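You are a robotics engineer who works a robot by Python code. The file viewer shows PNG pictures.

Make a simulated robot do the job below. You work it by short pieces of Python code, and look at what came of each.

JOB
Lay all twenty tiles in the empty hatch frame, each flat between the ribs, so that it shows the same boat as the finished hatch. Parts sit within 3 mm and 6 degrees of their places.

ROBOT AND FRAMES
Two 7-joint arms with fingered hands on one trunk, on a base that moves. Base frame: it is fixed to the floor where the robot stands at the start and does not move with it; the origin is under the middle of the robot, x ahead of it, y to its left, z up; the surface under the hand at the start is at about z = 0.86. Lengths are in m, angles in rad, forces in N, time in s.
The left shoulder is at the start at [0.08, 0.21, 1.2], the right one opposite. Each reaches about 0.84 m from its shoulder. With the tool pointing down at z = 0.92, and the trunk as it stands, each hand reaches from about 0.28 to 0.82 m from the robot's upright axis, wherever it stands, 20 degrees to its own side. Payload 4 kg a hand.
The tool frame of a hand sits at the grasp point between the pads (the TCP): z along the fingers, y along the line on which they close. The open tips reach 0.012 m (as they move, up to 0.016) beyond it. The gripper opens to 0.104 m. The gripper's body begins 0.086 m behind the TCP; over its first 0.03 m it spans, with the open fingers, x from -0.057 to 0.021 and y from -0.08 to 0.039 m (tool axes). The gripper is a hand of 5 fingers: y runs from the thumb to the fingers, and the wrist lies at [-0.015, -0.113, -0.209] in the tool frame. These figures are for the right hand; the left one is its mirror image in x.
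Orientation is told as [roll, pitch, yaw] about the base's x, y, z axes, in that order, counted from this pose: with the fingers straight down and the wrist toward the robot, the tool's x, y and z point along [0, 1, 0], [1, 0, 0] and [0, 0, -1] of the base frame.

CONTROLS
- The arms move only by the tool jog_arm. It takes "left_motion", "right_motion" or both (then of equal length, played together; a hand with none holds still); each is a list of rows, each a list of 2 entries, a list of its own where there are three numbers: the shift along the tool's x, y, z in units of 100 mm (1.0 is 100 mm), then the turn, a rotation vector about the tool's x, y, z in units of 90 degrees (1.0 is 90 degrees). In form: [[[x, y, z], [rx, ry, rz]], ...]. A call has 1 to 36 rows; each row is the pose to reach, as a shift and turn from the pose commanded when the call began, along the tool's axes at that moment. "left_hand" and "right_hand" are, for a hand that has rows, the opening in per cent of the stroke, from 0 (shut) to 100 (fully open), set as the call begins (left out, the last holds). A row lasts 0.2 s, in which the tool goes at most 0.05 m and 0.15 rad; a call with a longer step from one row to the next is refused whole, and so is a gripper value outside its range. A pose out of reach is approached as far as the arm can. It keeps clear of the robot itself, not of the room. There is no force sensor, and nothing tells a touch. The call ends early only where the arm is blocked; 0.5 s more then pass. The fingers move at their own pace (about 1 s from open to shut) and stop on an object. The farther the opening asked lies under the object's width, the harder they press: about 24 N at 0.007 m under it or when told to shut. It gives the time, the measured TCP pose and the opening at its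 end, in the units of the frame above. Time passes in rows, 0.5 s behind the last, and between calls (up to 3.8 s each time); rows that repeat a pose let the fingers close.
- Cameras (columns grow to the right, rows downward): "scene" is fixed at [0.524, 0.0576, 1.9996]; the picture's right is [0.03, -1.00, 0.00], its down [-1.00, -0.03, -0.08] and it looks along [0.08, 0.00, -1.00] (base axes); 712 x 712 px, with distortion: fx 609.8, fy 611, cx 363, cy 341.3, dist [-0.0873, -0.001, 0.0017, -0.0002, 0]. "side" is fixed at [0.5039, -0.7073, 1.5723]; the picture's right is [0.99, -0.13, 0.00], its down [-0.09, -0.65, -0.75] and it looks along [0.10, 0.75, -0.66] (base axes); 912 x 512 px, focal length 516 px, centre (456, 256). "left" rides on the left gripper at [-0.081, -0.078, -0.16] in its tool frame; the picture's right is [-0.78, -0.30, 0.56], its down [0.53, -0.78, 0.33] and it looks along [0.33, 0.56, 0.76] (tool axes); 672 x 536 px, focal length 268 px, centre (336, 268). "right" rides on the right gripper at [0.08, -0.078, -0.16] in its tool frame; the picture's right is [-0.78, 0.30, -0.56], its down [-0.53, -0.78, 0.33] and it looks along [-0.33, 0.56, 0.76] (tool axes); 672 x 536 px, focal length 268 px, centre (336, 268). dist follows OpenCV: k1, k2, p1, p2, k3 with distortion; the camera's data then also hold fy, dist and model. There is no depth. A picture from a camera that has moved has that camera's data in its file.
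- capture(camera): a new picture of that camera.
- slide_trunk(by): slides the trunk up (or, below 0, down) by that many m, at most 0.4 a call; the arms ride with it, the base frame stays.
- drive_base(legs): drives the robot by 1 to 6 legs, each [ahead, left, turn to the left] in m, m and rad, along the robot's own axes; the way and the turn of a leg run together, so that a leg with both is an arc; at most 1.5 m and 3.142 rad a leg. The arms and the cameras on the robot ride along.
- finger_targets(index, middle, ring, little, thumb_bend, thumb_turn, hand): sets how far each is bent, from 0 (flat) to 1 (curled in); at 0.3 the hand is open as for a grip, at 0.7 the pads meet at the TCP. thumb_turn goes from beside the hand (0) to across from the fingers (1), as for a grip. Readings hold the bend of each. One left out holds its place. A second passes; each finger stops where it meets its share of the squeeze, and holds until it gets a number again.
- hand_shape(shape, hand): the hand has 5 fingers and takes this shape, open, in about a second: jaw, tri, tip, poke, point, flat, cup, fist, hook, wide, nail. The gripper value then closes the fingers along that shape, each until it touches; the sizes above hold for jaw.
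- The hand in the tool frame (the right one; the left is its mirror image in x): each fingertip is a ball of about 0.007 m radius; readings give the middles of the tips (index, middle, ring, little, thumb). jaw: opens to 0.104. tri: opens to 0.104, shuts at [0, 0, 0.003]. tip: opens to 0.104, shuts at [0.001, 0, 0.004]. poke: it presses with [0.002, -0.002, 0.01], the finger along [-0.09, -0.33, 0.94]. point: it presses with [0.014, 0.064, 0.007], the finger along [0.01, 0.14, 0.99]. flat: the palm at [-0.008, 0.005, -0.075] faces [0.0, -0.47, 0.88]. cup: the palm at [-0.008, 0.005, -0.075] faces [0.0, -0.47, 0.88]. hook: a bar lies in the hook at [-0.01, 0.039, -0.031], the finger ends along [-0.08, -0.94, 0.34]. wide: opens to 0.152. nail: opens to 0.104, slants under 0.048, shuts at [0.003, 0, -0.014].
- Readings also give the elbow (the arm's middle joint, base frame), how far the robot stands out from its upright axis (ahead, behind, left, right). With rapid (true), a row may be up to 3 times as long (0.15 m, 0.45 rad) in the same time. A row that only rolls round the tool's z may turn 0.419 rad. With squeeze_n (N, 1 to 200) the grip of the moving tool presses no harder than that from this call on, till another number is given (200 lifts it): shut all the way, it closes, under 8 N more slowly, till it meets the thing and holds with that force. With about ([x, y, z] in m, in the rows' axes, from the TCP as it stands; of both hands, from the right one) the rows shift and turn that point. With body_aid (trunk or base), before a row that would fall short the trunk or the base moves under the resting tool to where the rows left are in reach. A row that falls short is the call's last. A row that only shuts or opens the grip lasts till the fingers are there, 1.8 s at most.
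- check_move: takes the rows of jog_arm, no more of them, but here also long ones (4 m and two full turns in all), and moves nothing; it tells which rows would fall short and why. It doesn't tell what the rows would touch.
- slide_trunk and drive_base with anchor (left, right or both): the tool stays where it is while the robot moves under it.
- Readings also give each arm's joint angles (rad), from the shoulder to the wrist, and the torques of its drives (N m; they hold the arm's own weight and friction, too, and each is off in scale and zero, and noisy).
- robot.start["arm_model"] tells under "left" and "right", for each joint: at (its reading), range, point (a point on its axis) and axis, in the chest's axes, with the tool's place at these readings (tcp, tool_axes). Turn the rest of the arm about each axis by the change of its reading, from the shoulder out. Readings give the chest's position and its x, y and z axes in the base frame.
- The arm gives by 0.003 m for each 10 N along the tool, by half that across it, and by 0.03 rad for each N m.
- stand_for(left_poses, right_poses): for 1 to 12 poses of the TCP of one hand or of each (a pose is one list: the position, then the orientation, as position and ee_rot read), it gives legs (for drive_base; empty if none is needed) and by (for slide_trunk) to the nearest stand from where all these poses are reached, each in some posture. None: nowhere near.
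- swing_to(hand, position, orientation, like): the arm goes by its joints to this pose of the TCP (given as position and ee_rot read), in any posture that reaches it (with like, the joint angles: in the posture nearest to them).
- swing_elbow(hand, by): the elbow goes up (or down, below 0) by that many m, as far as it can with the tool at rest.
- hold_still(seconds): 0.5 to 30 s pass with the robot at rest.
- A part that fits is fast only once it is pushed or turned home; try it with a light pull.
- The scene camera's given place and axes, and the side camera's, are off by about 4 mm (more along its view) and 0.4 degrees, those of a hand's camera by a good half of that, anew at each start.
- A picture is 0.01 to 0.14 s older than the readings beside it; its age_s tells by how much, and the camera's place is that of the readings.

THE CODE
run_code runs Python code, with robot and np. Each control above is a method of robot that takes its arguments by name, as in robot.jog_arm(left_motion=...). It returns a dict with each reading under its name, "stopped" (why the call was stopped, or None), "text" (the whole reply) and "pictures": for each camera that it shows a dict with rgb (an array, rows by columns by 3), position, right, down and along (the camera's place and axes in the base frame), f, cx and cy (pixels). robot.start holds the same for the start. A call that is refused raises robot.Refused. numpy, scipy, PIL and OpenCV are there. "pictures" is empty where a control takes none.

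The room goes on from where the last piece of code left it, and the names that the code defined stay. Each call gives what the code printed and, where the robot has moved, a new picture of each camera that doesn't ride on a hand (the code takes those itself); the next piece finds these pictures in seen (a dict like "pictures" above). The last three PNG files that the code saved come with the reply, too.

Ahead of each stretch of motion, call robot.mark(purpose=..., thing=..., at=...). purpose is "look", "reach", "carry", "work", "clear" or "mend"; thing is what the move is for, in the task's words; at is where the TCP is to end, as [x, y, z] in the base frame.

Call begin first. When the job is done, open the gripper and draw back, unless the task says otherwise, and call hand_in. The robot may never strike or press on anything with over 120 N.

Request:
begin()

```text
The code runs in /workdir/runs/start0.
t: 0.0
left_position: [0.4338, 0.3382, 1.1217]
left_ee_rot: [-0.003, 0.003, 0.0]
left_finger_gap: 0.1038
left_shape: jaw
left_bend: [0.3, 0.3, 0.3, 0.3, 0.3, 0.97]
left_fingertips: [[-0.0059, 0.0575, 0.0033], [0.0113, 0.0598, 0.0037], [0.0277, 0.0596, -0.0001], [0.0428, 0.0572, -0.0188], [-0.0004, -0.0586, 0.0024]]
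left_joint angles: [1.061, 1.196, -0.581, 1.936, 1.059, -2.014, 0.326]
left_joint torques: [0.28, 11.47, 3.67, 0.52, -0.24, 0.99, 0.04]
left_elbow: [0.2026, 0.4563, 1.0765]
right_position: [0.4191, -0.0853, 1.1479]
right_ee_rot: [-0.002, 0.0, 0.0]
right_finger_gap: 0.1036
right_shape: jaw
right_bend: [0.3, 0.3, 0.3, 0.3, 0.3, 0.97]
right_fingertips: [[0.0056, 0.0579, 0.0028], [-0.0109, 0.059, 0.0038], [-0.0288, 0.0598, -0.0001], [-0.0433, 0.0565, -0.0192], [-0.0002, -0.0595, 0.0026]]
right_joint angles: [-1.075, 1.344, 0.628, 1.986, -1.216, -2.012, -0.527]
right_joint torques: [0.28, 9.05, -3.92, -1.43, 0.56, 0.86, -0.09]
right_elbow: [0.2078, 0.0486, 1.1158]
trunk travel left (down, up): [-0.575, 0.265]
robot x, y, heading: [0.0005, -0.003, 0.001]
stands out: [0.51, 0.27, 0.528, 0.296]
chest position: [0.0025, 0.0015, 1.2005]
chest axes: [[1.0, 0.0, -0.0022], [0.0, 1.0, -0.0016], [0.0022, 0.0016, 1.0]]
at 0 s; pictures: scene, side
```

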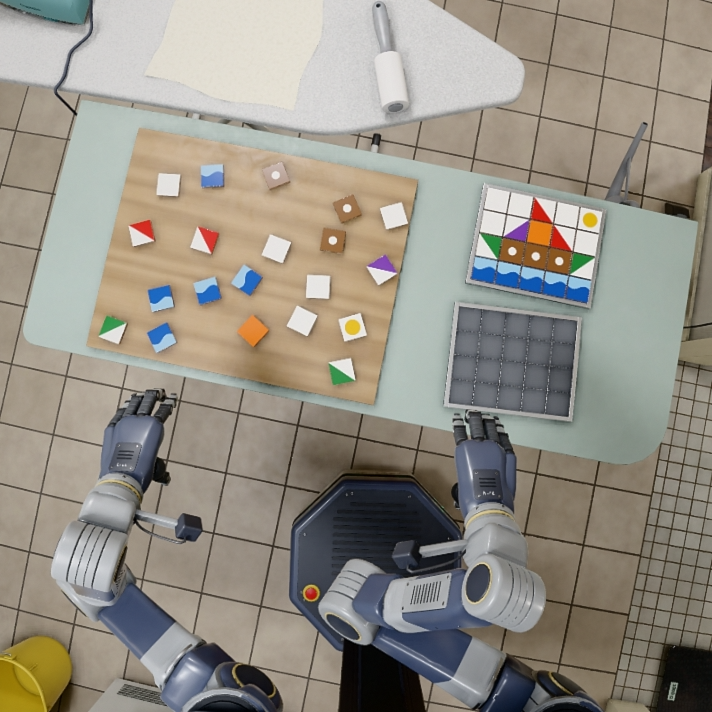

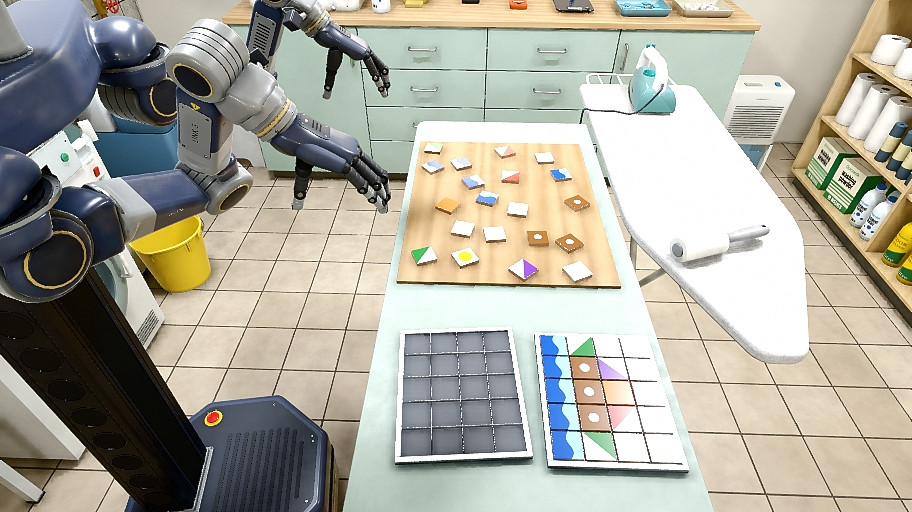

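```python
import cv2, json
from PIL import Image
st=robot.start
print(st.keys())
for k,v in st.items():
    if k not in('pictures','text'): print(k,v)
for c,p in st['pictures'].items():
    print(c,{k:v for k,v in p.items() if k!='rgb'})
sc=st['pictures']['scene']['rgb']; sd=st['pictures']['side']['rgb']
def crop(im,x0,y0,x1,y1,s,name):
    c=cv2.resize(im[y0:y1,x0:x1],None,fx=s,fy=s,interpolation=cv2.INTER_CUBIC)
    Image.fromarray(c).save(name)
crop(sc,430,170,630,430,5,'a.png')
crop(sc,80,115,430,415,4,'b.png')
crop(sd,380,310,710,490,4,'c.png')
```

```text
dict_keys(['stopped', 'text', 't', 'left_position', 'left_ee_rot', 'left_finger_gap', 'left_shape', 'left_bend', 'left_fingertips', 'left_joint angles', 'left_joint torques', 'left_elbow', 'right_position', 'right_ee_rot', 'right_finger_gap', 'right_shape', 'right_bend', 'right_fingertips', 'right_joint angles', 'right_joint torques', 'right_elbow', 'trunk travel left (down, up)', 'robot x, y, heading', 'stands out', 'chest position', 'chest axes', 'pictures', 'arm_model'])
stopped None
t 0.0
left_position [0.4338, 0.3382, 1.1217]
left_ee_rot [-0.003, 0.003, 0.0]
left_finger_gap 0.1038
left_shape jaw
left_bend [0.3, 0.3, 0.3, 0.3, 0.3, 0.97]
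left_fingertips [[-0.0059, 0.0575, 0.0033], [0.0113, 0.0598, 0.0037], [0.0277, 0.0596, -0.0001], [0.0428, 0.0572, -0.0188], [-0.0004, -0.0586, 0.0024]]
left_joint angles [1.061, 1.196, -0.581, 1.936, 1.059, -2.014, 0.326]
left_joint torques [0.28, 11.47, 3.67, 0.52, -0.24, 0.99, 0.04]
left_elbow [0.2026, 0.4563, 1.0765]
right_position [0.4191, -0.0853, 1.1479]
right_ee_rot [-0.002, 0.0, 0.0]
right_finger_gap 0.1036
right_shape jaw
right_bend [0.3, 0.3, 0.3, 0.3, 0.3, 0.97]
right_fingertips [[0.0056, 0.0579, 0.0028], [-0.0109, 0.059, 0.0038], [-0.0288, 0.0598, -0.0001], [-0.0433, 0.0565, -0.0192], [-0.0002, -0.0595, 0.0026]]
right_joint angles [-1.075, 1.344, 0.628, 1.986, -1.216, -2.012, -0.527]
right_joint torques [0.28, 9.05, -3.92, -1.43, 0.56, 0.86, -0.09]
right_elbow [0.2078, 0.0486, 1.1158]
trunk travel left (down, up) [-0.575, 0.265]
robot x, y, heading [0.0005, -0.003, 0.001]
stands out [0.51, 0.27, 0.528, 0.296]
chest position [0.0025, 0.0015, 1.2005]
chest axes [[1.0, 0.0, -0.0022], [0.0, 1.0, -0.0016], [0.0022, 0.0016, 1.0]]
arm_model {'left': {'at': [1.06186, 1.19573, -0.58137, 1.93557, 1.05994, -2.01341, 0.32655], 'range': [[-1.8675, 1.8675], [-1.15192, 2.16421], [-2.56563, 2.56563], [0.03491, 2.56563], [-2.86234, 2.86234], [-2.00713, 2.00713], [-3.00197, 3.00197]], 'point': [[0.0772, 0.208, 0.0706], [0.0774, 0.2081, 0.0006], [0.1183, 0.2813, -0.0322], [0.2011, 0.4521, -0.1242], [0.2288, 0.4089, -0.0406], [0.3153, 0.3495, 0.1343], [0.3575, 0.3496, 0.0785]], 'axis': [[-0.0022, -0.0016, 1.0], [0.8733, -0.4872, 0.0011], [-0.4541, -0.8132, 0.3641], [0.6329, -0.582, -0.5106], [-0.4238, 0.2914, -0.8576], [-0.2558, -0.9468, -0.1954], [-0.6037, -0.0014, 0.7972]], 'slides': [False, False, False, False, False, False, False], 'tcp': [0.4292, 0.3349, -0.0747], 'tool_axes':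 [[0.0, 1.0, 0.0018], [1.0, 0.0, 0.0023], [0.0023, 0.0018, -1.0]]}, 'right': {'at': [-1.07495, 1.34321, 0.62884, 1.98688, -1.21649, -2.01289, -0.52761], 'range': [[-1.8675, 1.8675], [-1.15192, 2.16421], [-2.56563, 2.56563], [0.03491, 2.56563], [-2.86234, 2.86234], [-2.00713, 2.00713], [-3.00197, 3.00197]], 'point': [[0.0772, -0.212, 0.0699], [0.0774, -0.2119, -0.0001], [0.1192, -0.1347, -0.0202], [0.2045, 0.0477, -0.0828], [0.2261, -0.0108, -0.0072], [0.3002, -0.104, 0.1584], [0.3425, -0.1039, 0.1027]], 'axis': [[0.0022, 0.0016, -1.0], [0.8796, -0.4757, 0.0012], [0.4639, 0.8573, -0.2233], [0.6494, -0.5006, -0.5724], [0.3636, -0.4568, 0.8119], [-0.401, -0.8634, -0.3062], [0.6045, 0.0017, -0.7966]], 'slides': [False, False, False, False, False, False, False], 'tcp': [0.4144, -0.0886, -0.0504], 'tool_axes': [[0.0, 1.0, 0.0022], [1.0, 0.0, 0.0033], [0.0033, 0.0022, -1.0]]}}
scene {'position': array([0.524 , 0.0576, 1.9996]), 'right': array([ 0.03  , -0.9996,  0.    ]), 'down': array([-0.9967, -0.0299, -0.0759]), 'along': array([ 0.0758,  0.0023, -0.9971]), 'f': 609.8, 'cx': 363.0, 'cy': 341.3, 'fy': 611.0, 'dist': array([-0.0873, -0.001 ,  0.0017, -0.0002,  0.    ]), 'model': 'radial', 'age_s': 0.091}
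right {'position': array([ 0.3404, -0.0056,  1.3071]), 'right': array([ 0.2963, -0.7755,  0.5575]), 'down': array([-0.7776, -0.5348, -0.3307]), 'along': array([ 0.5546, -0.3354, -0.7615]), 'f': 267.6, 'cx': 336.0, 'cy': 268.0, 'age_s': 0.118}
left {'position': array([0.3576, 0.2578, 1.2813]), 'right': array([-0.2967, -0.7773, -0.5548]), 'down': array([-0.7777,  0.5338, -0.3321]), 'along': array([ 0.5542,  0.333 , -0.7628]), 'f': 267.6, 'cx': 336.0, 'cy': 268.0, 'age_s': 0.097}
side {'position': array([ 0.5039, -0.7073,  1.5723]), 'right': array([ 0.9912, -0.1326,  0.    ]), 'down': array([-0.0874, -0.6531, -0.7522]), 'along': array([ 0.0997,  0.7456, -0.6589]), 'f': 515.9, 'cx': 456.0, 'cy': 256.0, 'age_s': 0.113}
at 0 s; pictures: a.png, b.png, c.png
```

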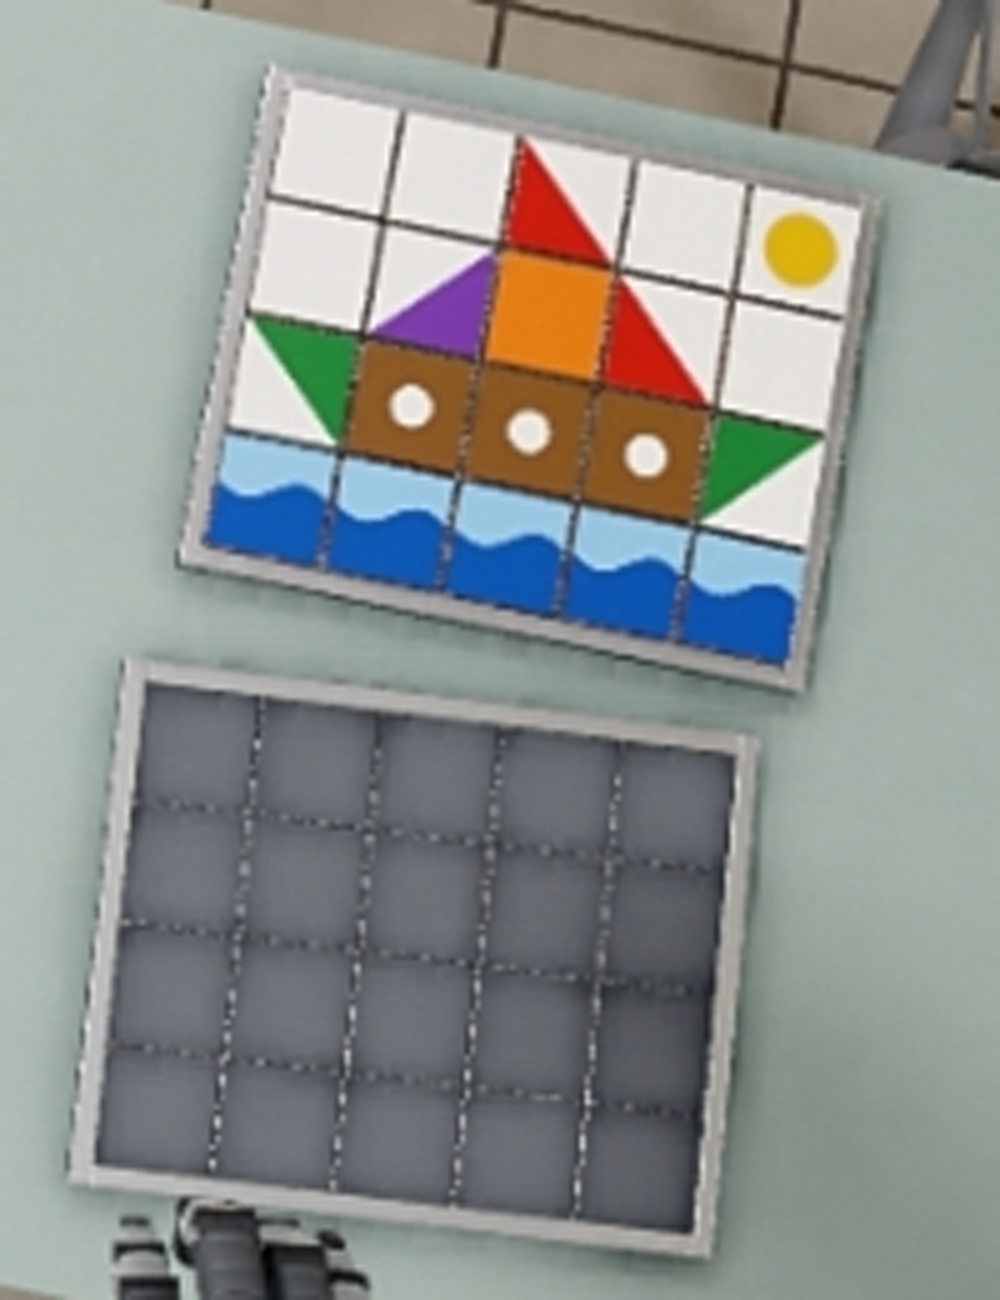

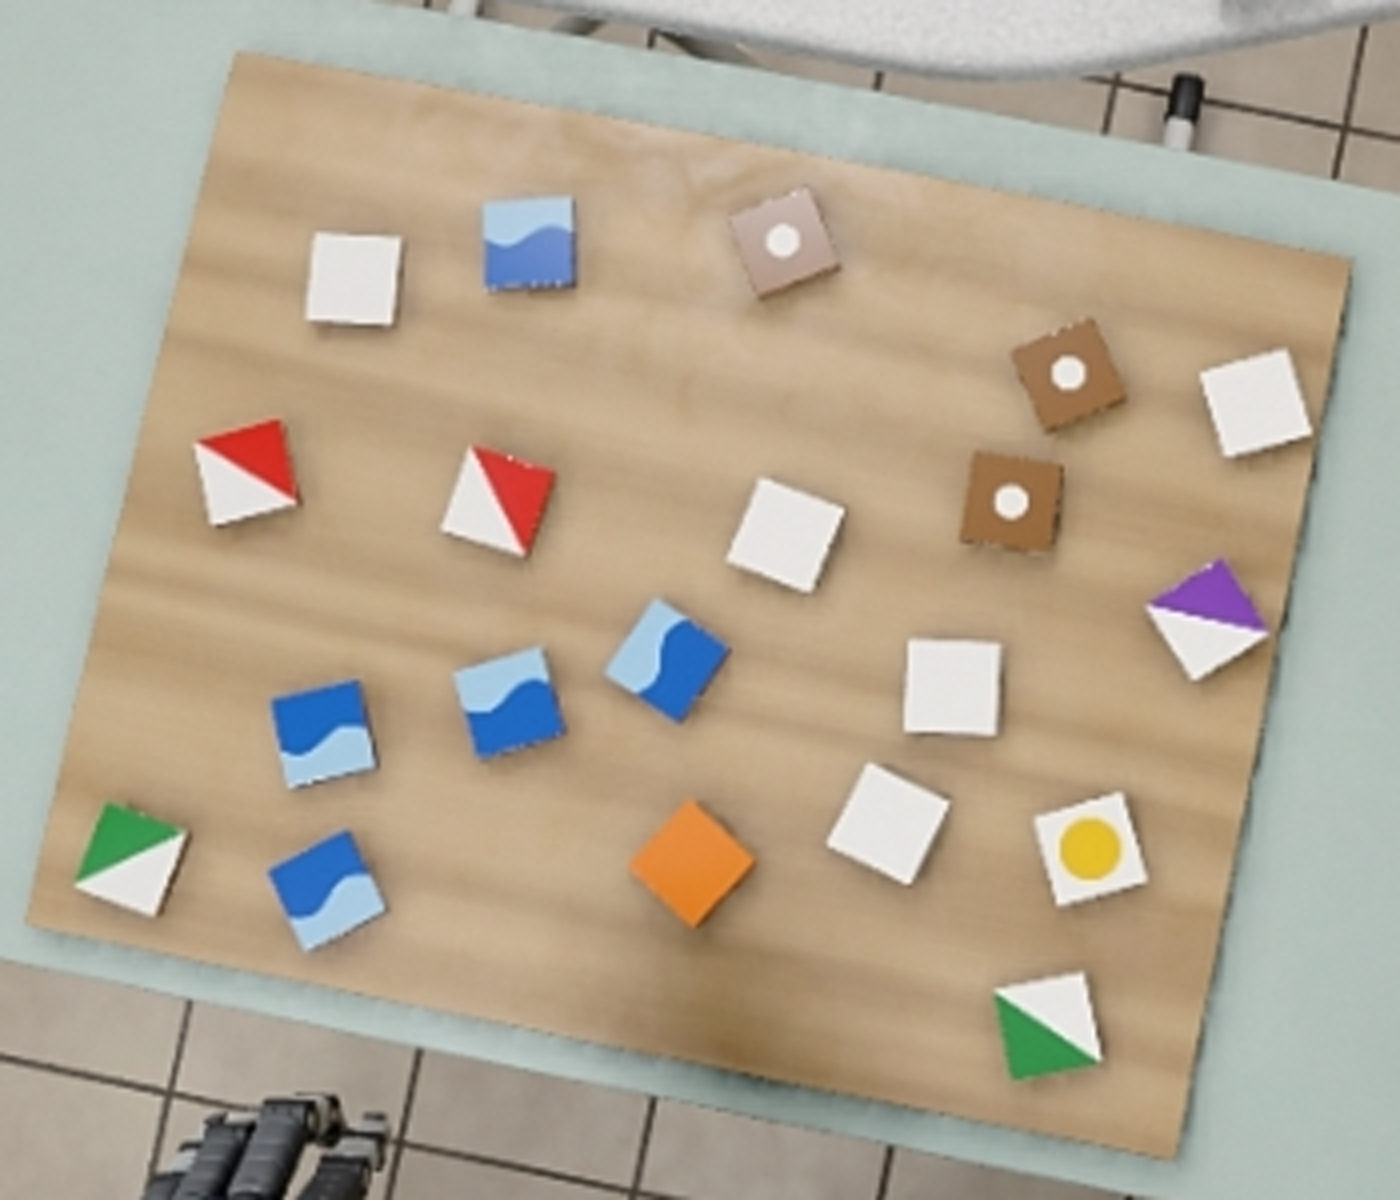

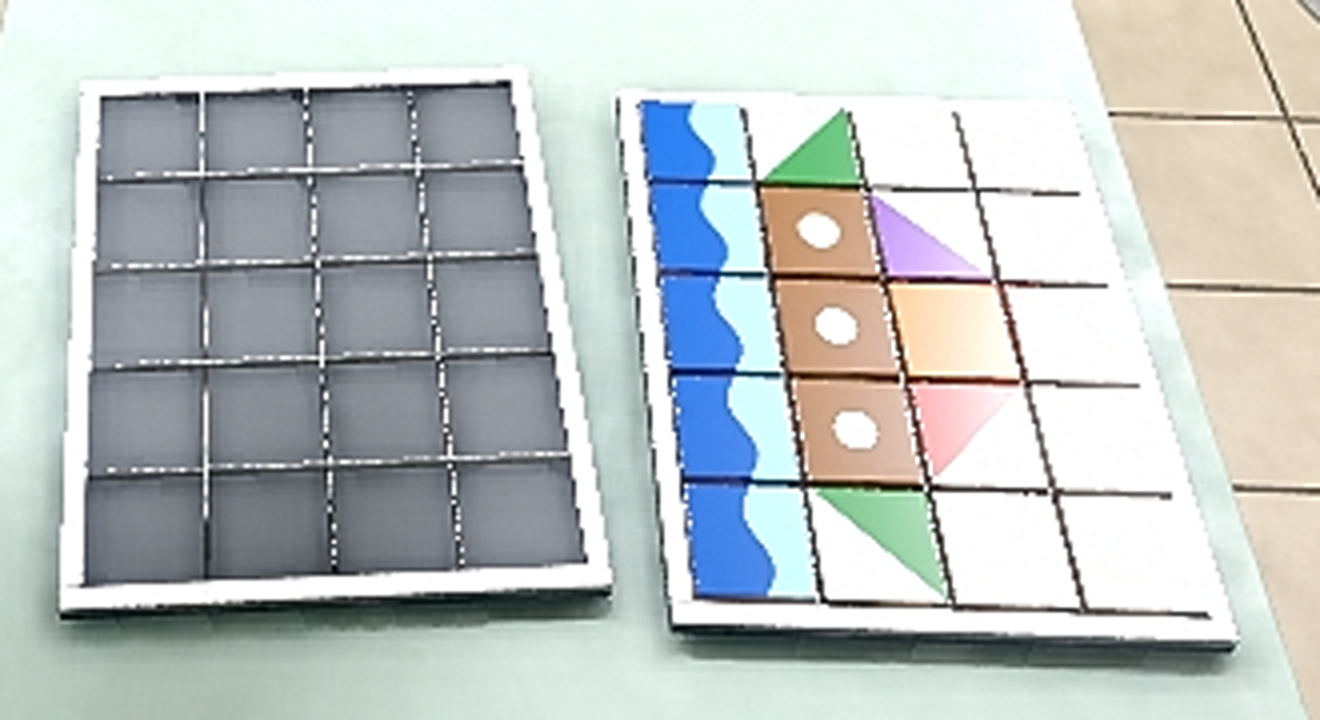

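```python
Image.fromarray(cv2.resize(st['pictures']['right']['rgb'],None,fx=2,fy=2,interpolation=cv2.INTER_CUBIC)).save('a.png')
Image.fromarray(cv2.resize(st['pictures']['left']['rgb'],None,fx=2,fy=2,interpolation=cv2.INTER_CUBIC)).save('b.png')
crop(sd,390,130,630,300,6,'c.png')
import time
```

```text
at 0 s; pictures: a.png, b.png, c.png
```

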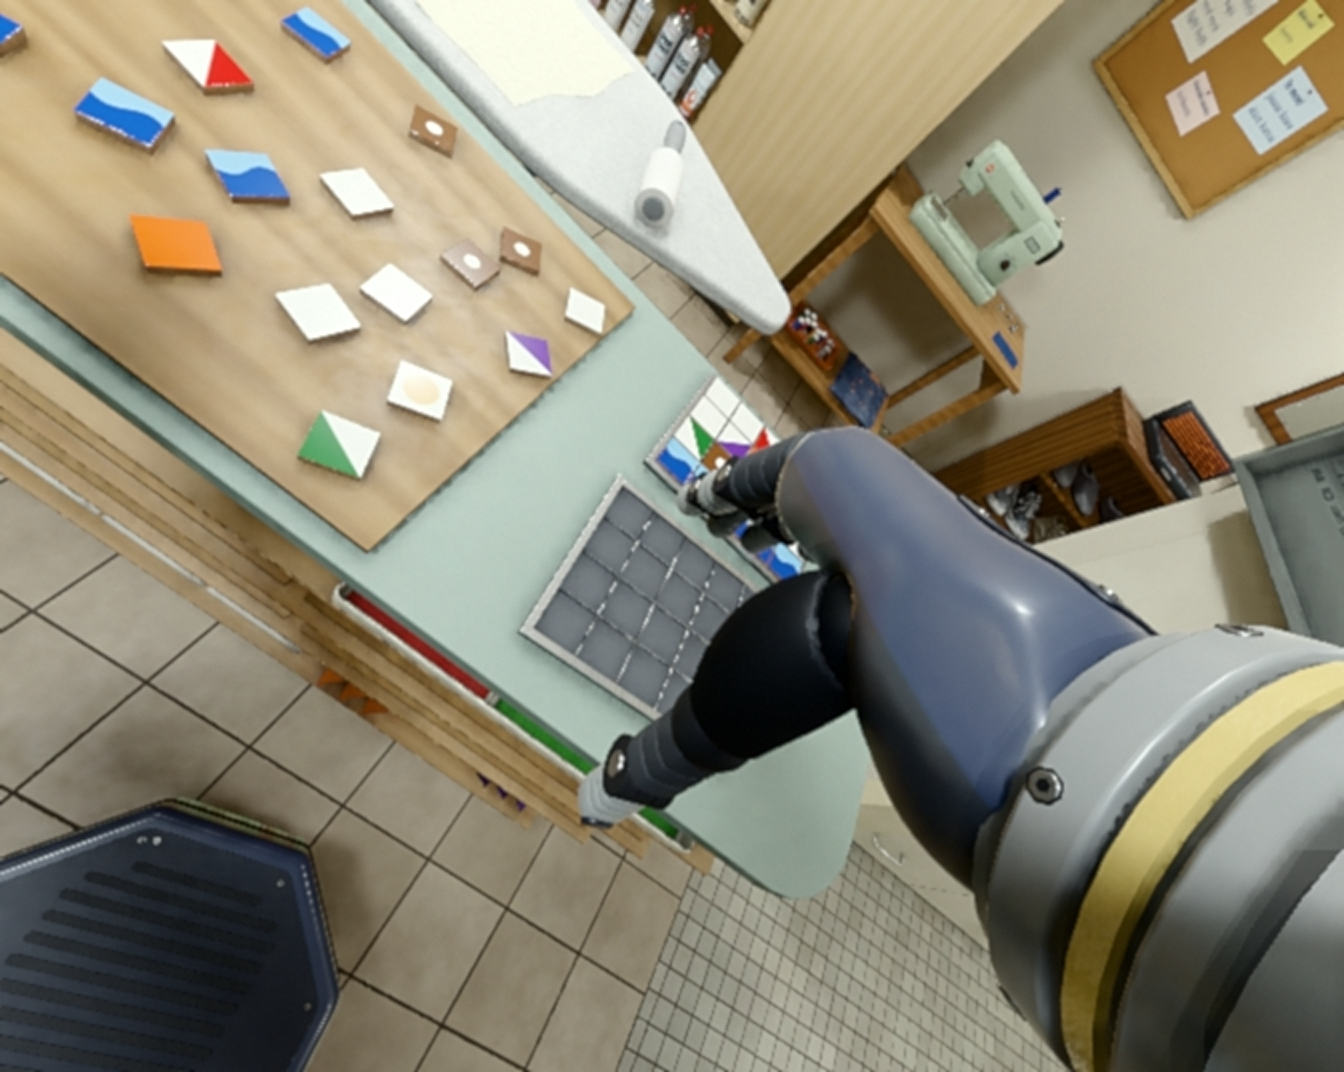

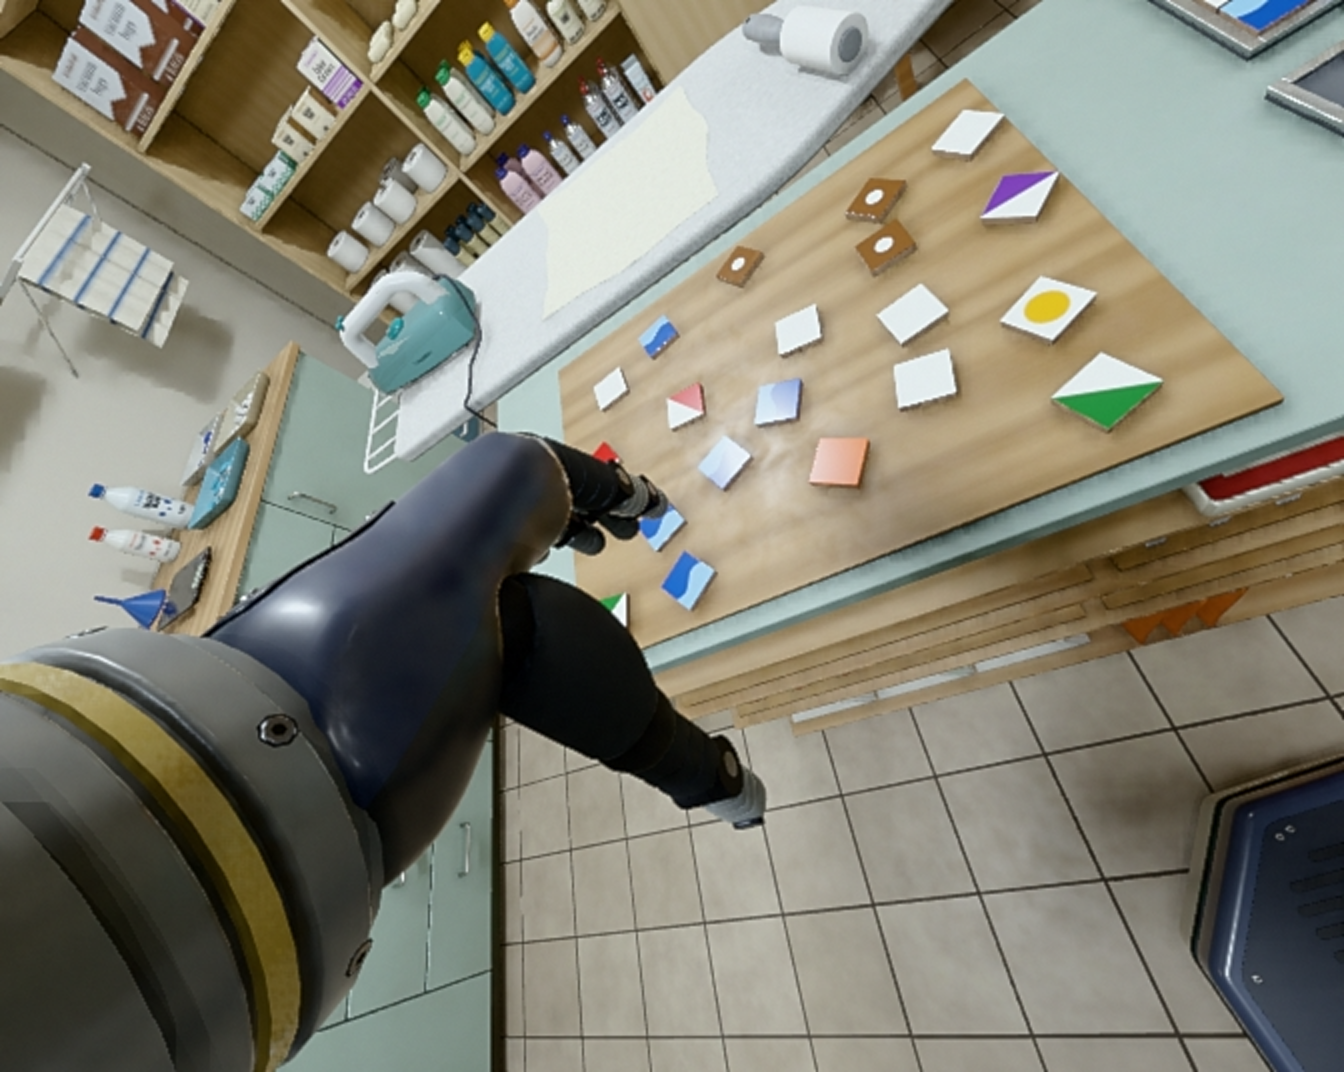

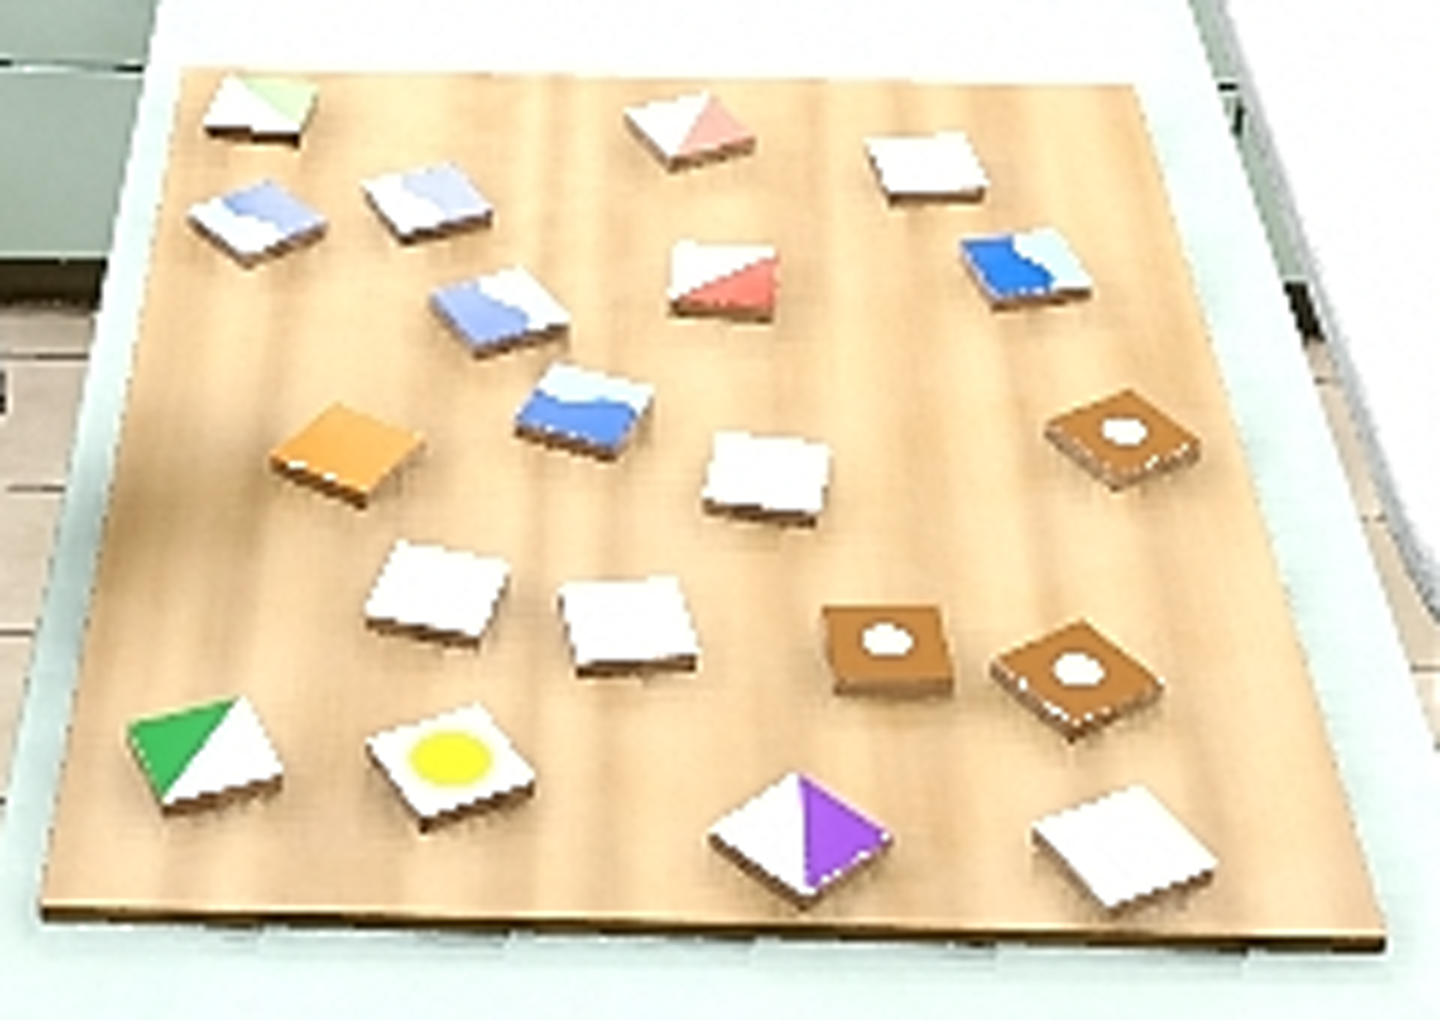

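```python
from scipy.spatial.transform import Rotation as Rot
from scipy.optimize import least_squares
from scipy.ndimage import map_coordinates, gaussian_filter
np.set_printoptions(precision=4,suppress=True,linewidth=160)
class Cam:
    def __init__(s,p):
        s.rgb=p['rgb']; s.p=np.array(p['position'],float)
        R=np.array([p['right'],p['down'],p['along']],float).T
        u,_,vt=np.linalg.svd(R); s.R=u@vt
        s.fx=p['f']; s.fy=p.get('fy',p['f']); s.cx=p['cx']; s.cy=p['cy']; s.d=np.array(p.get('dist',np.zeros(5)),float)
    def copy(s):
        import copy; return copy.copy(s)
    def moved(s,d):
        c=s.copy(); c.p=s.p+s.R@d[:3]; c.R=s.R@Rot.from_rotvec(d[3:6]).as_matrix(); return c
    def dis(s,x,y):
        k1,k2,p1,p2,k3=s.d; r=x*x+y*y; g=1+k1*r+k2*r*r+k3*r**3
        return x*g+2*p1*x*y+p2*(r+2*x*x), y*g+p1*(r+2*y*y)+2*p2*x*y
    def proj(s,P):
        q=(np.asarray(P,float)-s.p)@s.R; x,y=s.dis(q[...,0]/q[...,2],q[...,1]/q[...,2])
        return np.stack([s.fx*x+s.cx,s.fy*y+s.cy],-1)
    def ray(s,uv):
        uv=np.asarray(uv,float); xd=(uv[...,0]-s.cx)/s.fx; yd=(uv[...,1]-s.cy)/s.fy; x,y=xd.copy(),yd.copy()
        for i in range(12):
            a,b=s.dis(x,y); x=x+xd-a; y=y+yd-b
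        return np.stack([x,y,np.ones_like(x)],-1)@s.R.T
    def back(s,uv,z):
        r=s.ray(uv); return s.p+r*((z-s.p[2])/r[...,2])[...,None]
C0={k:Cam(v) for k,v in st['pictures'].items()}
def tri(obs):
    A=np.zeros((3,3));b=np.zeros(3)
    for c,uv in obs:
        r=c.ray(uv); r/=np.linalg.norm(r); M=np.eye(3)-np.outer(r,r); A+=M;b+=M@c.p
    P=np.linalg.solve(A,b); return P,[np.round(c.proj(P)-uv,1) for c,uv in obs]
S=lambda u,v:(C0['scene'],np.array([80+u/4,115+v/4]))
S2=lambda u,v:(C0['scene'],np.array([430+u/5,170+v/5]))
D=lambda u,v:(C0['side'],np.array([390+u/6,130+v/6]))
D2=lambda u,v:(C0['side'],np.array([380+u/4,310+v/4]))
Rr=lambda u,v:(C0['right'],np.array([u/2,v/2]))
Ll=lambda u,v:(C0['left'],np.array([u/2,v/2]))
print('sun',tri([S(1090,849),D(450,758),Rr(421,390),Ll(1048,307)]))
print('brown',tri([S(1011,502),D(887,640),Rr(471,263),Ll(884,245)]))
print('brown',tri([S(1068,372),D(1079,669),Rr(522,250),Ll(876,198)]))
print('brown',tri([S(783,241),D(1124,431),Rr(434,129),Ll(739,264)]))
print('board',tri([S(1177,1160),D(42,903),Rr(367,548),Ll(1283,399)]))
print('board',tri([S(1352,260),D(1385,935),Rr(633,308),Ll(967,79)]))
print('frame',tri([S2(125,657),D2(527,66),Rr(620,474)]))
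print('frame',tri([S2(70,1183),D2(81,80),Rr(520,630),Ll(1267,88)]))
print('frame',tri([S2(712,1257),D2(60,610)]))
print('frame',tri([S2(760,737),D2(610,585)]))
print('model',tri([S2(411,406),D2(818,230)]),tri([S2(529,431),D2(836,326)]),tri([S2(646,456),D2(855,430)]))
for uv in [(145,684),(738,755),(692,1232),(95,1163)]: print(C0['scene'].back(S2(*uv)[1],0.87))
for uv in [(907,639),(1001,642),(997,737),(903,733)]: print(C0['scene'].back(S(*uv)[1],0.872))
```

```text
sun (array([0.6317, 0.0787, 0.8736]), [array([0.9, 1.9]), array([1.9, 0.2]), array([-2. , -1.1]), array([ 0.5, -0.5])])
brown (array([0.7952, 0.1217, 0.8731]), [array([0.6, 1.4]), array([1.5, 0.3]), array([-1.5, -1.3]), array([ 0.5, -0.5])])
brown (array([0.8583, 0.0963, 0.8732]), [array([0.9, 1.6]), array([1.4, 0.4]), array([-1.8, -0.9]), array([-0.2, -1.1])])
brown (array([0.9191, 0.2351, 0.8738]), [array([0.5, 1.4]), array([1.5, 0. ]), array([-1.5, -0.9]), array([ 0.1, -0.5])])
board (array([0.4898, 0.0356, 0.8636]), [array([0.1, 1.6]), array([2.1, 0.4]), array([-2. , -0.4]), array([ 1.9, -1.2])])
board (array([ 0.9211, -0.037 ,  0.8631]), [array([0.4, 1.5]), array([1.2, 0.5]), array([-0.9, -0.9]), array([ 0.1, -0.8])])
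frame (array([ 0.6871, -0.1136,  0.8687]), [array([1.9, 1.6]), array([ 1.6, -0.5]), array([-1.6, -0.8])])
frame (array([ 0.5196, -0.0816,  0.9151]), [array([ -2.7, -14. ]), array([ 17.2, -25.7]), array([  8.7, -27.5]), array([140.1,  30.2])])
frame (array([ 0.4687, -0.337 ,  0.8611]), [array([0., 2.]), array([ 2.5, -0.3])])
frame (array([ 0.6659, -0.3541,  0.8611]), [array([-0.2,  1.5]), array([ 2. , -0.2])])
model (array([ 0.7874, -0.2172,  0.8677]), [array([-0.3,  1.2]), array([ 1.4, -0.2])]) (array([ 0.7798, -0.2628,  0.867 ]), [array([-0.3,  1.1]), array([ 1.4, -0.2])]) (array([ 0.7721, -0.3082,  0.8664]), [array([-0.3,  1.1]), array([ 1.4, -0.2])])
[ 0.6799 -0.1174  0.87  ]
[ 0.6606 -0.3428  0.87  ]
[ 0.4818 -0.3262  0.87  ]
[ 0.5014 -0.1021  0.87  ]
[0.7314 0.1693 0.872 ]
[0.7312 0.1252 0.872 ]
[0.6864 0.1255 0.872 ]
[0.687  0.1694 0.872 ]
at 0 s; pictures: none, as the robot has not moved
```

```python
def cap(name,n=1):
    ps=[]
    for i in range(n):
        r=robot.capture(camera=name); ps.append(r['pictures'][name])
    p=dict(ps[-1]); p['rgb']=np.mean([q['rgb'].astype(float) for q in ps],0)
    return Cam(p),r,ps
CA={}
for k in ['scene','side','left','right']:
    c,r,ps=cap(k,4); CA[k]=c
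    print(k,r['t'],[q['position'] for q in ps], np.std([q['rgb'].astype(float) for q in ps],0).mean())
print(r['text'])
def u8(a): return np.clip(a,0,255).astype(np.uint8)
crop(u8(CA['scene'].rgb),435,290,595,430,8,'a.png')
crop(u8(CA['side'].rgb),385,315,545,475,8,'b.png')
crop(u8(CA['left'].rgb),560,0,672,80,10,'c.png')
```

```text
Traceback (most recent call last):
  File "code4", line 11, in <module>
    print(k,r['t'],[q['position'] for q in ps], np.std([q['rgb'].astype(float) for q in ps],0).mean())
            ~^^^^^
KeyError: 't'
at 0 s; pictures: none, as the robot has not moved
```

```python
CA={}
for k in ['scene','side','left','right']:
    c,r,ps=cap(k,4); CA[k]=c
    print(k,[q['position'] for q in ps], np.std([q['rgb'].astype(float) for q in ps],0).mean())
print(r['text'], r.keys())
def u8(a): return np.clip(a,0,255).astype(np.uint8)
crop(u8(CA['scene'].rgb),435,290,595,430,8,'a.png')
crop(u8(CA['side'].rgb),385,315,545,475,8,'b.png')
crop(u8(CA['left'].rgb),560,0,672,80,10,'c.png')
```

```text
scene [array([0.524 , 0.0576, 1.9996]), array([0.524 , 0.0576, 1.9996]), array([0.524 , 0.0576, 1.9996]), array([0.524 , 0.0576, 1.9996])] 0.6030948609208907
side [array([ 0.5039, -0.7073,  1.5723]), array([ 0.5039, -0.7073,  1.5723]), array([ 0.5039, -0.7073,  1.5723]), array([ 0.5039, -0.7073,  1.5723])] 0.6809630971977022
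left [array([0.3576, 0.2578, 1.2813]), array([0.3576, 0.2578, 1.2813]), array([0.3576, 0.2578, 1.2813]), array([0.3576, 0.2578, 1.2813])] 5.924587737455019
right [array([ 0.3404, -0.0056,  1.3071]), array([ 0.3404, -0.0056,  1.3071]), array([ 0.3404, -0.0056,  1.3071]), array([ 0.3404, -0.0056,  1.3071])] 5.741012575057932
taken dict_keys(['stopped', 'text', 'taken', 'pictures'])
at 0 s; pictures: a.png, b.png, c.png
```

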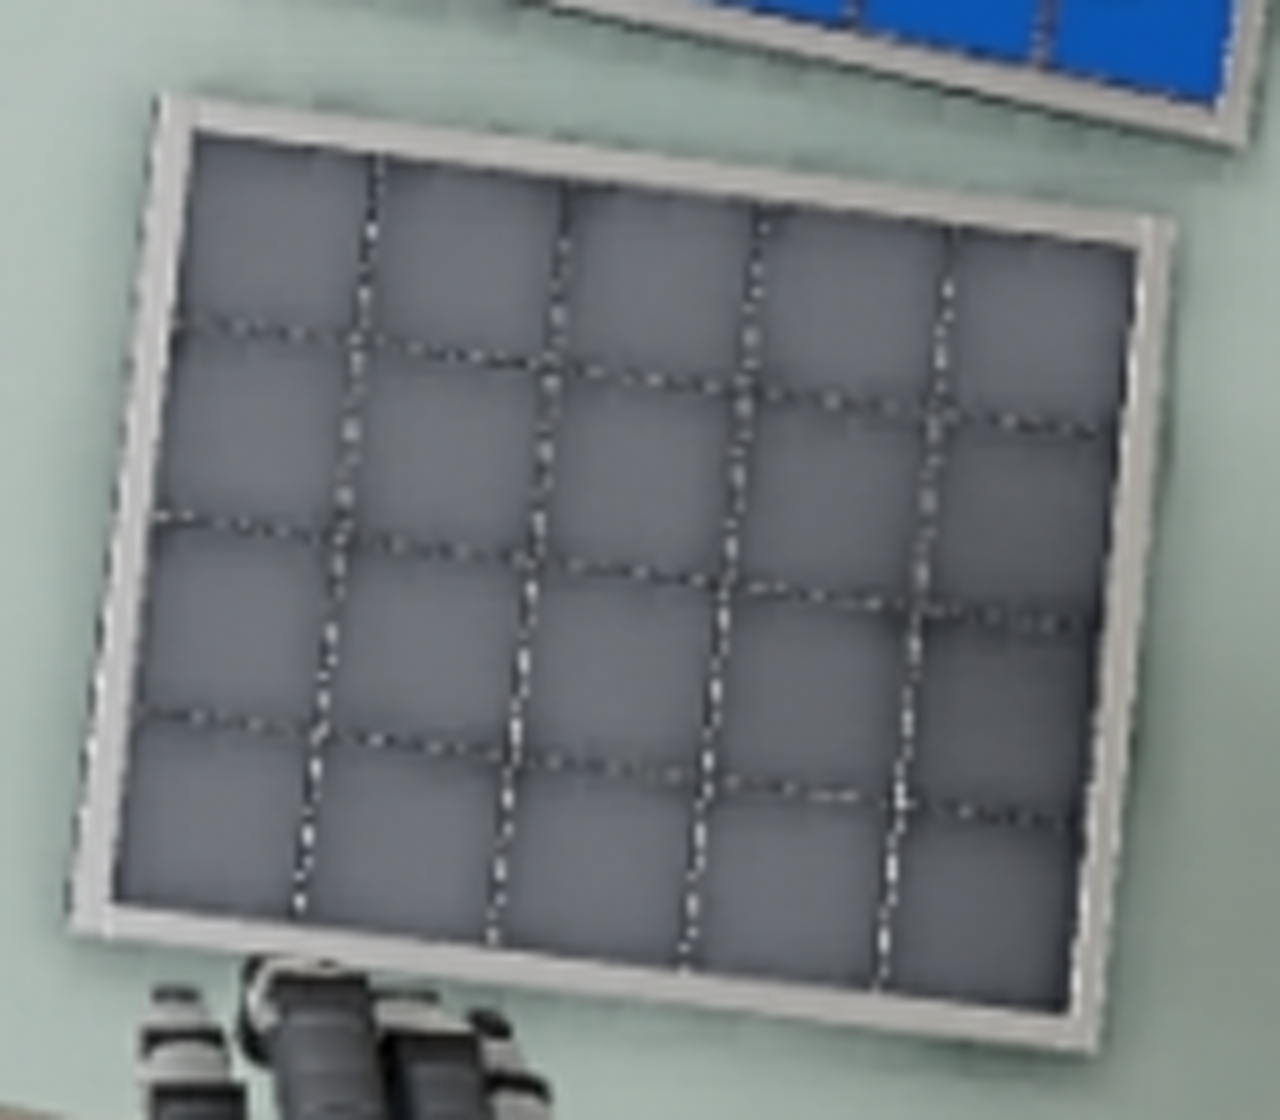

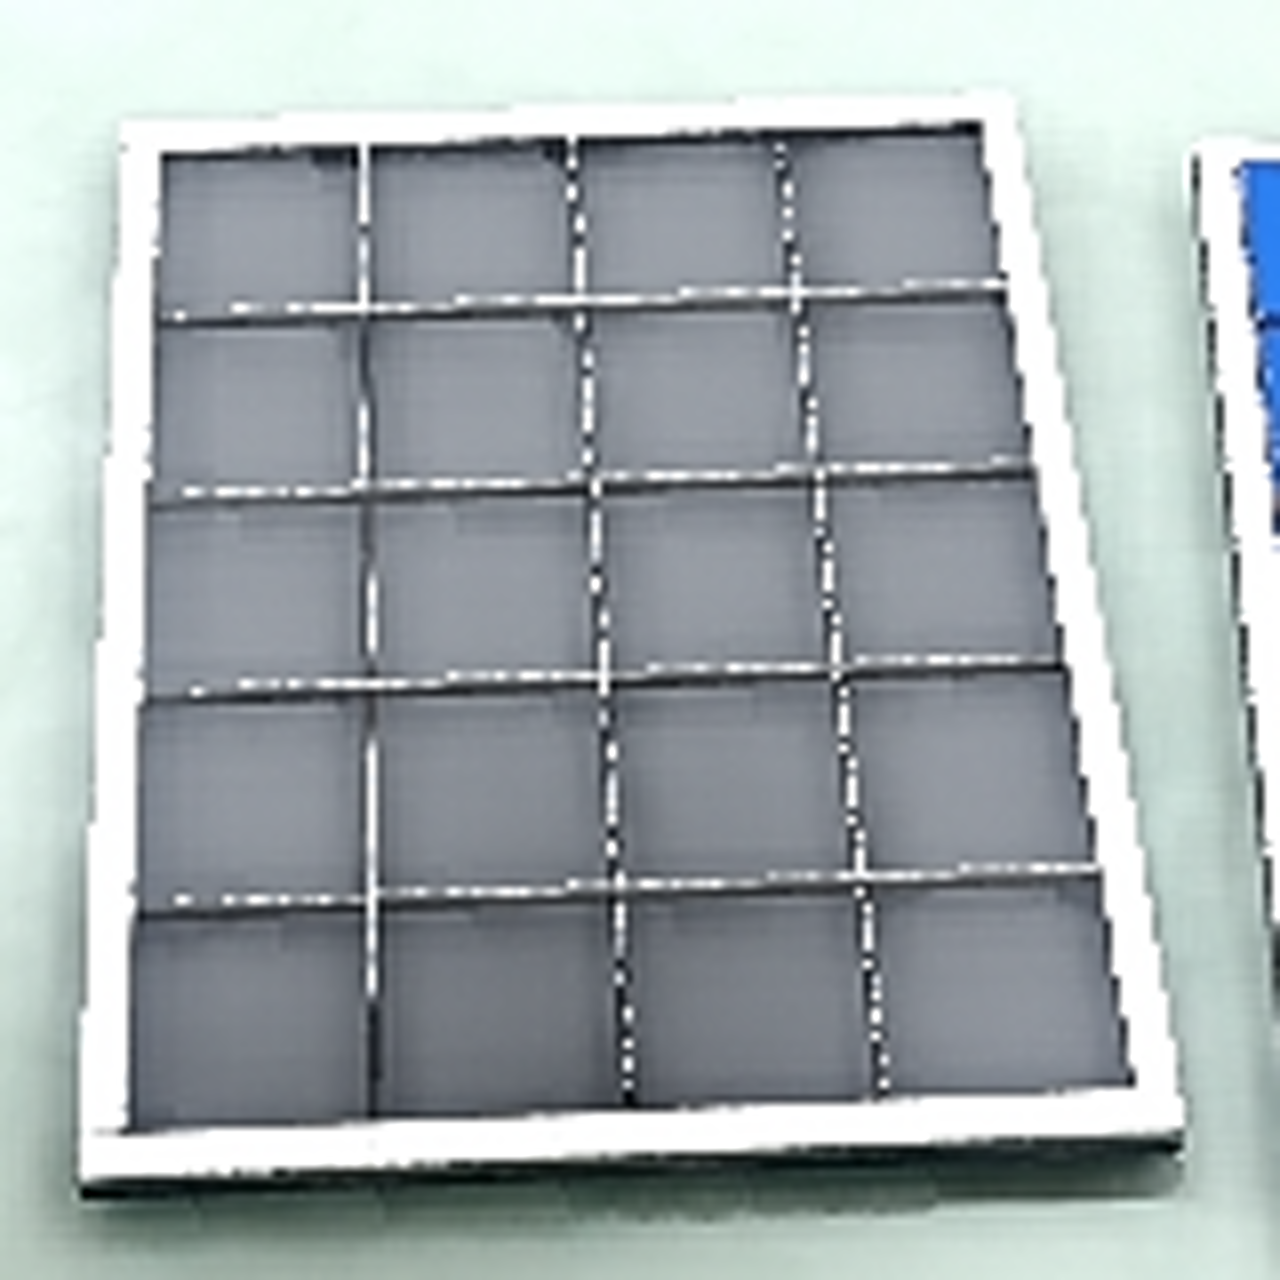

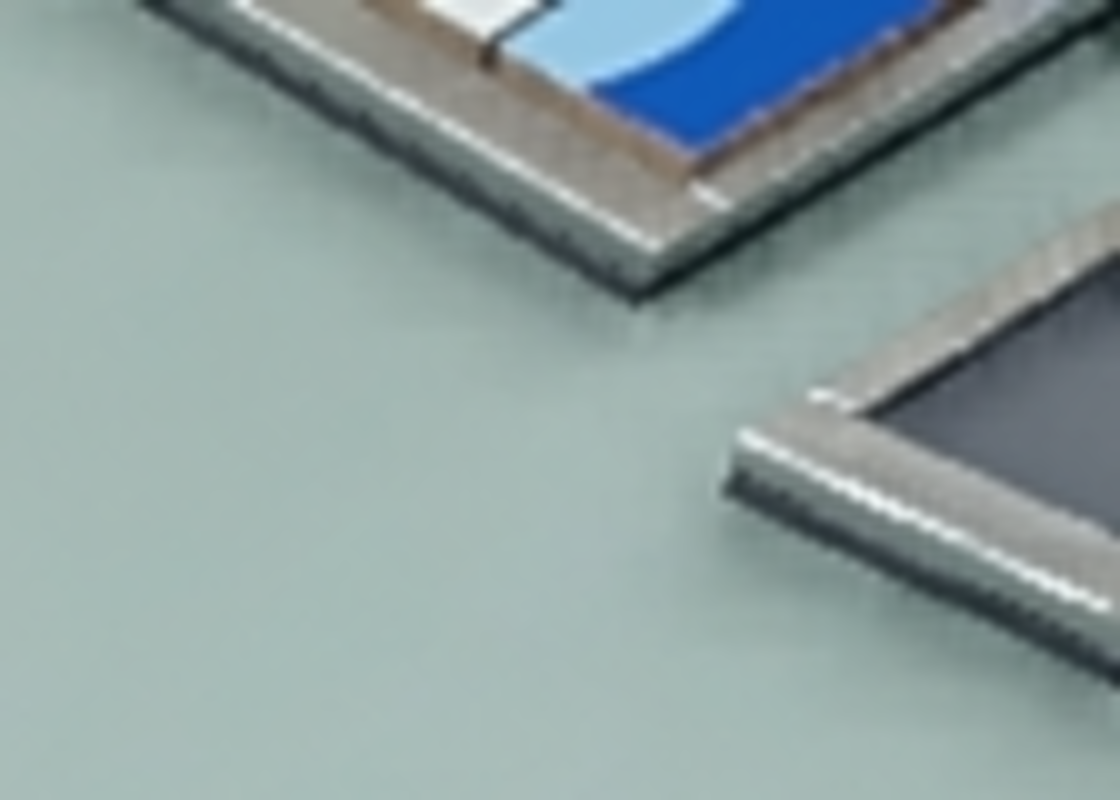

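```python
print([np.abs(ps[i]['rgb'].astype(float)-ps[i+1]['rgb']).mean() for i in range(3)],[q['rgb'].mean() for q in ps], st['pictures']['right']['rgb'].mean())
# corners in the enlarged scene picture (x4); first corner = the one that must end top-left in the model, then clockwise in picture
raw={
'W1':[(315,233),(403,236),(394,325),(306,322)],
'B1':[(483,200),(573,197),(577,287),(486,291)],
'H1':[(727,214),(810,186),(841,266),(759,297)],
'H2':[(1010,350),(1093,317),(1127,398),(1047,432)],
'W2':[(1200,375),(1287,349),(1313,434),(1226,458)],
'R1':[(300,502),(211,527),(194,444),(281,419)],
'R2':[(526,557),(441,531),(472,446),(556,472)],
'W3':[(762,477),(846,510),(810,593),(726,561)],
'H3':[(973,451),(1065,457),(1054,551),(961,543)],
'P':[(1198,682),(1146,606),(1221,558),(1271,634)],
'B2':[(377,767),(290,789),(271,703),(359,680)],
'B3':[(454,672),(543,647),(566,734),(478,760)],
'B4':[(606,673),(658,598),(731,650),(681,725)],
'W4':[(907,639),(1001,642),(997,737),(903,733)],
'W5':[(871,763),(951,803),(908,886),(827,845)],
'S':[(1034,817),(1123,792),(1148,882),(1058,908)],
'O':[(693,799),(756,861),(693,928),(630,865)],
'G1':[(107,802),(188,832),(156,917),(75,883)],
'B5':[(387,908),(306,952),(268,874),(348,830)],
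'G2':[(993,991),(1084,972),(1103,1061),(1014,1081)]}
# tile pose: x,y,yaw ; tile 'up' = +x at yaw 0 ; corners TL,TR,BR,BL
CS=np.array([[1,1],[1,-1],[-1,-1],[-1,1]],float)
def R2(a): return np.array([[np.cos(a),-np.sin(a)],[np.sin(a),np.cos(a)]])
T={}
for k,v in raw.items():
    P=np.array([C0['scene'].back(S(*uv)[1],0.873)[:2] for uv in v]); c=P.mean(0); Q=P-c
    a=np.arctan2((CS[:,0]*Q[:,1]-CS[:,1]*Q[:,0]).sum(),(CS*Q).sum()); T[k]=np.array([c[0],c[1],a])
    print(k,c,np.degrees(a).round(1),np.linalg.norm(Q,axis=1).mean()*2**.5)
def tcorn(t,s,z):
    return np.c_[t[:2]+(CS*s/2)@R2(t[2]).T,np.full(4,z)]
def samp(im,uv):
    return np.stack([map_coordinates(im[...,i],[uv[...,1]-.5,uv[...,0]-.5],order=1,mode='nearest') for i in range(3)],-1)
def draw(cam,polys,box,s,name,pts=None):
    x0,y0,x1,y1=[int(b) for b in box]; x0=max(x0,0);y0=max(y0,0)
    im=cv2.resize(u8(cam.rgb)[y0:y1,x0:x1],None,fx=s,fy=s,interpolation=cv2.INTER_CUBIC).copy()
    for P in polys:
        uv=(cam.proj(P)-[x0,y0])*s-.5
        cv2.polylines(im,[np.round(uv*16).astype(np.int32)],True,(255,0,255),1,cv2.LINE_AA,4)
    if pts is not None:
        for q in pts: cv2.circle(im,tuple(np.round(((q-[x0,y0])*s-.5)*16).astype(int).tolist()),24,(255,0,0),-1,cv2.LINE_AA,4)
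    if name: Image.fromarray(im).save(name)
    return im
for k,n,b in [('left','a.png',(280,30,660,330)),('right','b.png',(0,0,340,280)),('side','c.png',(390,130,630,300))]:
    draw(CA[k],[tcorn(t,0.0435,0.873) for t in T.values()],b,4 if k!='side' else 6,n)
```

```text
[np.float64(4.300761815920398), np.float64(11.042963197405829), np.float64(11.419039475242833)] [np.float64(119.15284440890784), np.float64(123.43567689824687), np.float64(134.475130856136), np.float64(123.05925265784174)] 131.76343265073442
W1 [0.8997 0.4424] -1.4 0.043742147038340104
B1 [0.9185 0.3582] 4.5 0.04449560685226613
H1 [0.9224 0.2357] 22.4 0.042662750554366996
H2 [0.8604 0.0974] 24.7 0.042491991526840606
W2 [0.8487 0.0084] 18.2 0.04273739994540175
R1 [0.8036 0.4885] -163.4 0.04300199796569267
R2 [0.7921 0.3656] 163.9 0.04295703801485291
W3 [0.7791 0.2282] -20.2 0.043033593108221704
H3 [0.7987 0.1218] -3.9 0.04431501510693314
P [0.7444 0.0282] 125.1 0.042360055809346854
B2 [0.6788 0.4426] -164.3 0.042637317022991277
B3 [0.6959 0.3547] 17.8 0.043306529555552246
B4 [0.7176 0.2806] 57.5 0.042835411751015046
W4 [0.7088 0.1473] -0.4 0.04429346727694842
W5 [0.644  0.1741] -25.3 0.042742681375149943
S [0.6349 0.0801] 17.3 0.04341542809594427
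O [0.6232 0.2649] -42.0 0.0421081933246232
G1 [0.6179 0.5319] -18.7 0.04217288730316175
B5 [0.6053 0.4368] -150.1 0.042241282173565764
G2 [0.5527 0.097 ] 14.2 0.04236337405137246
at 0 s; pictures: a.png, b.png, c.png
```

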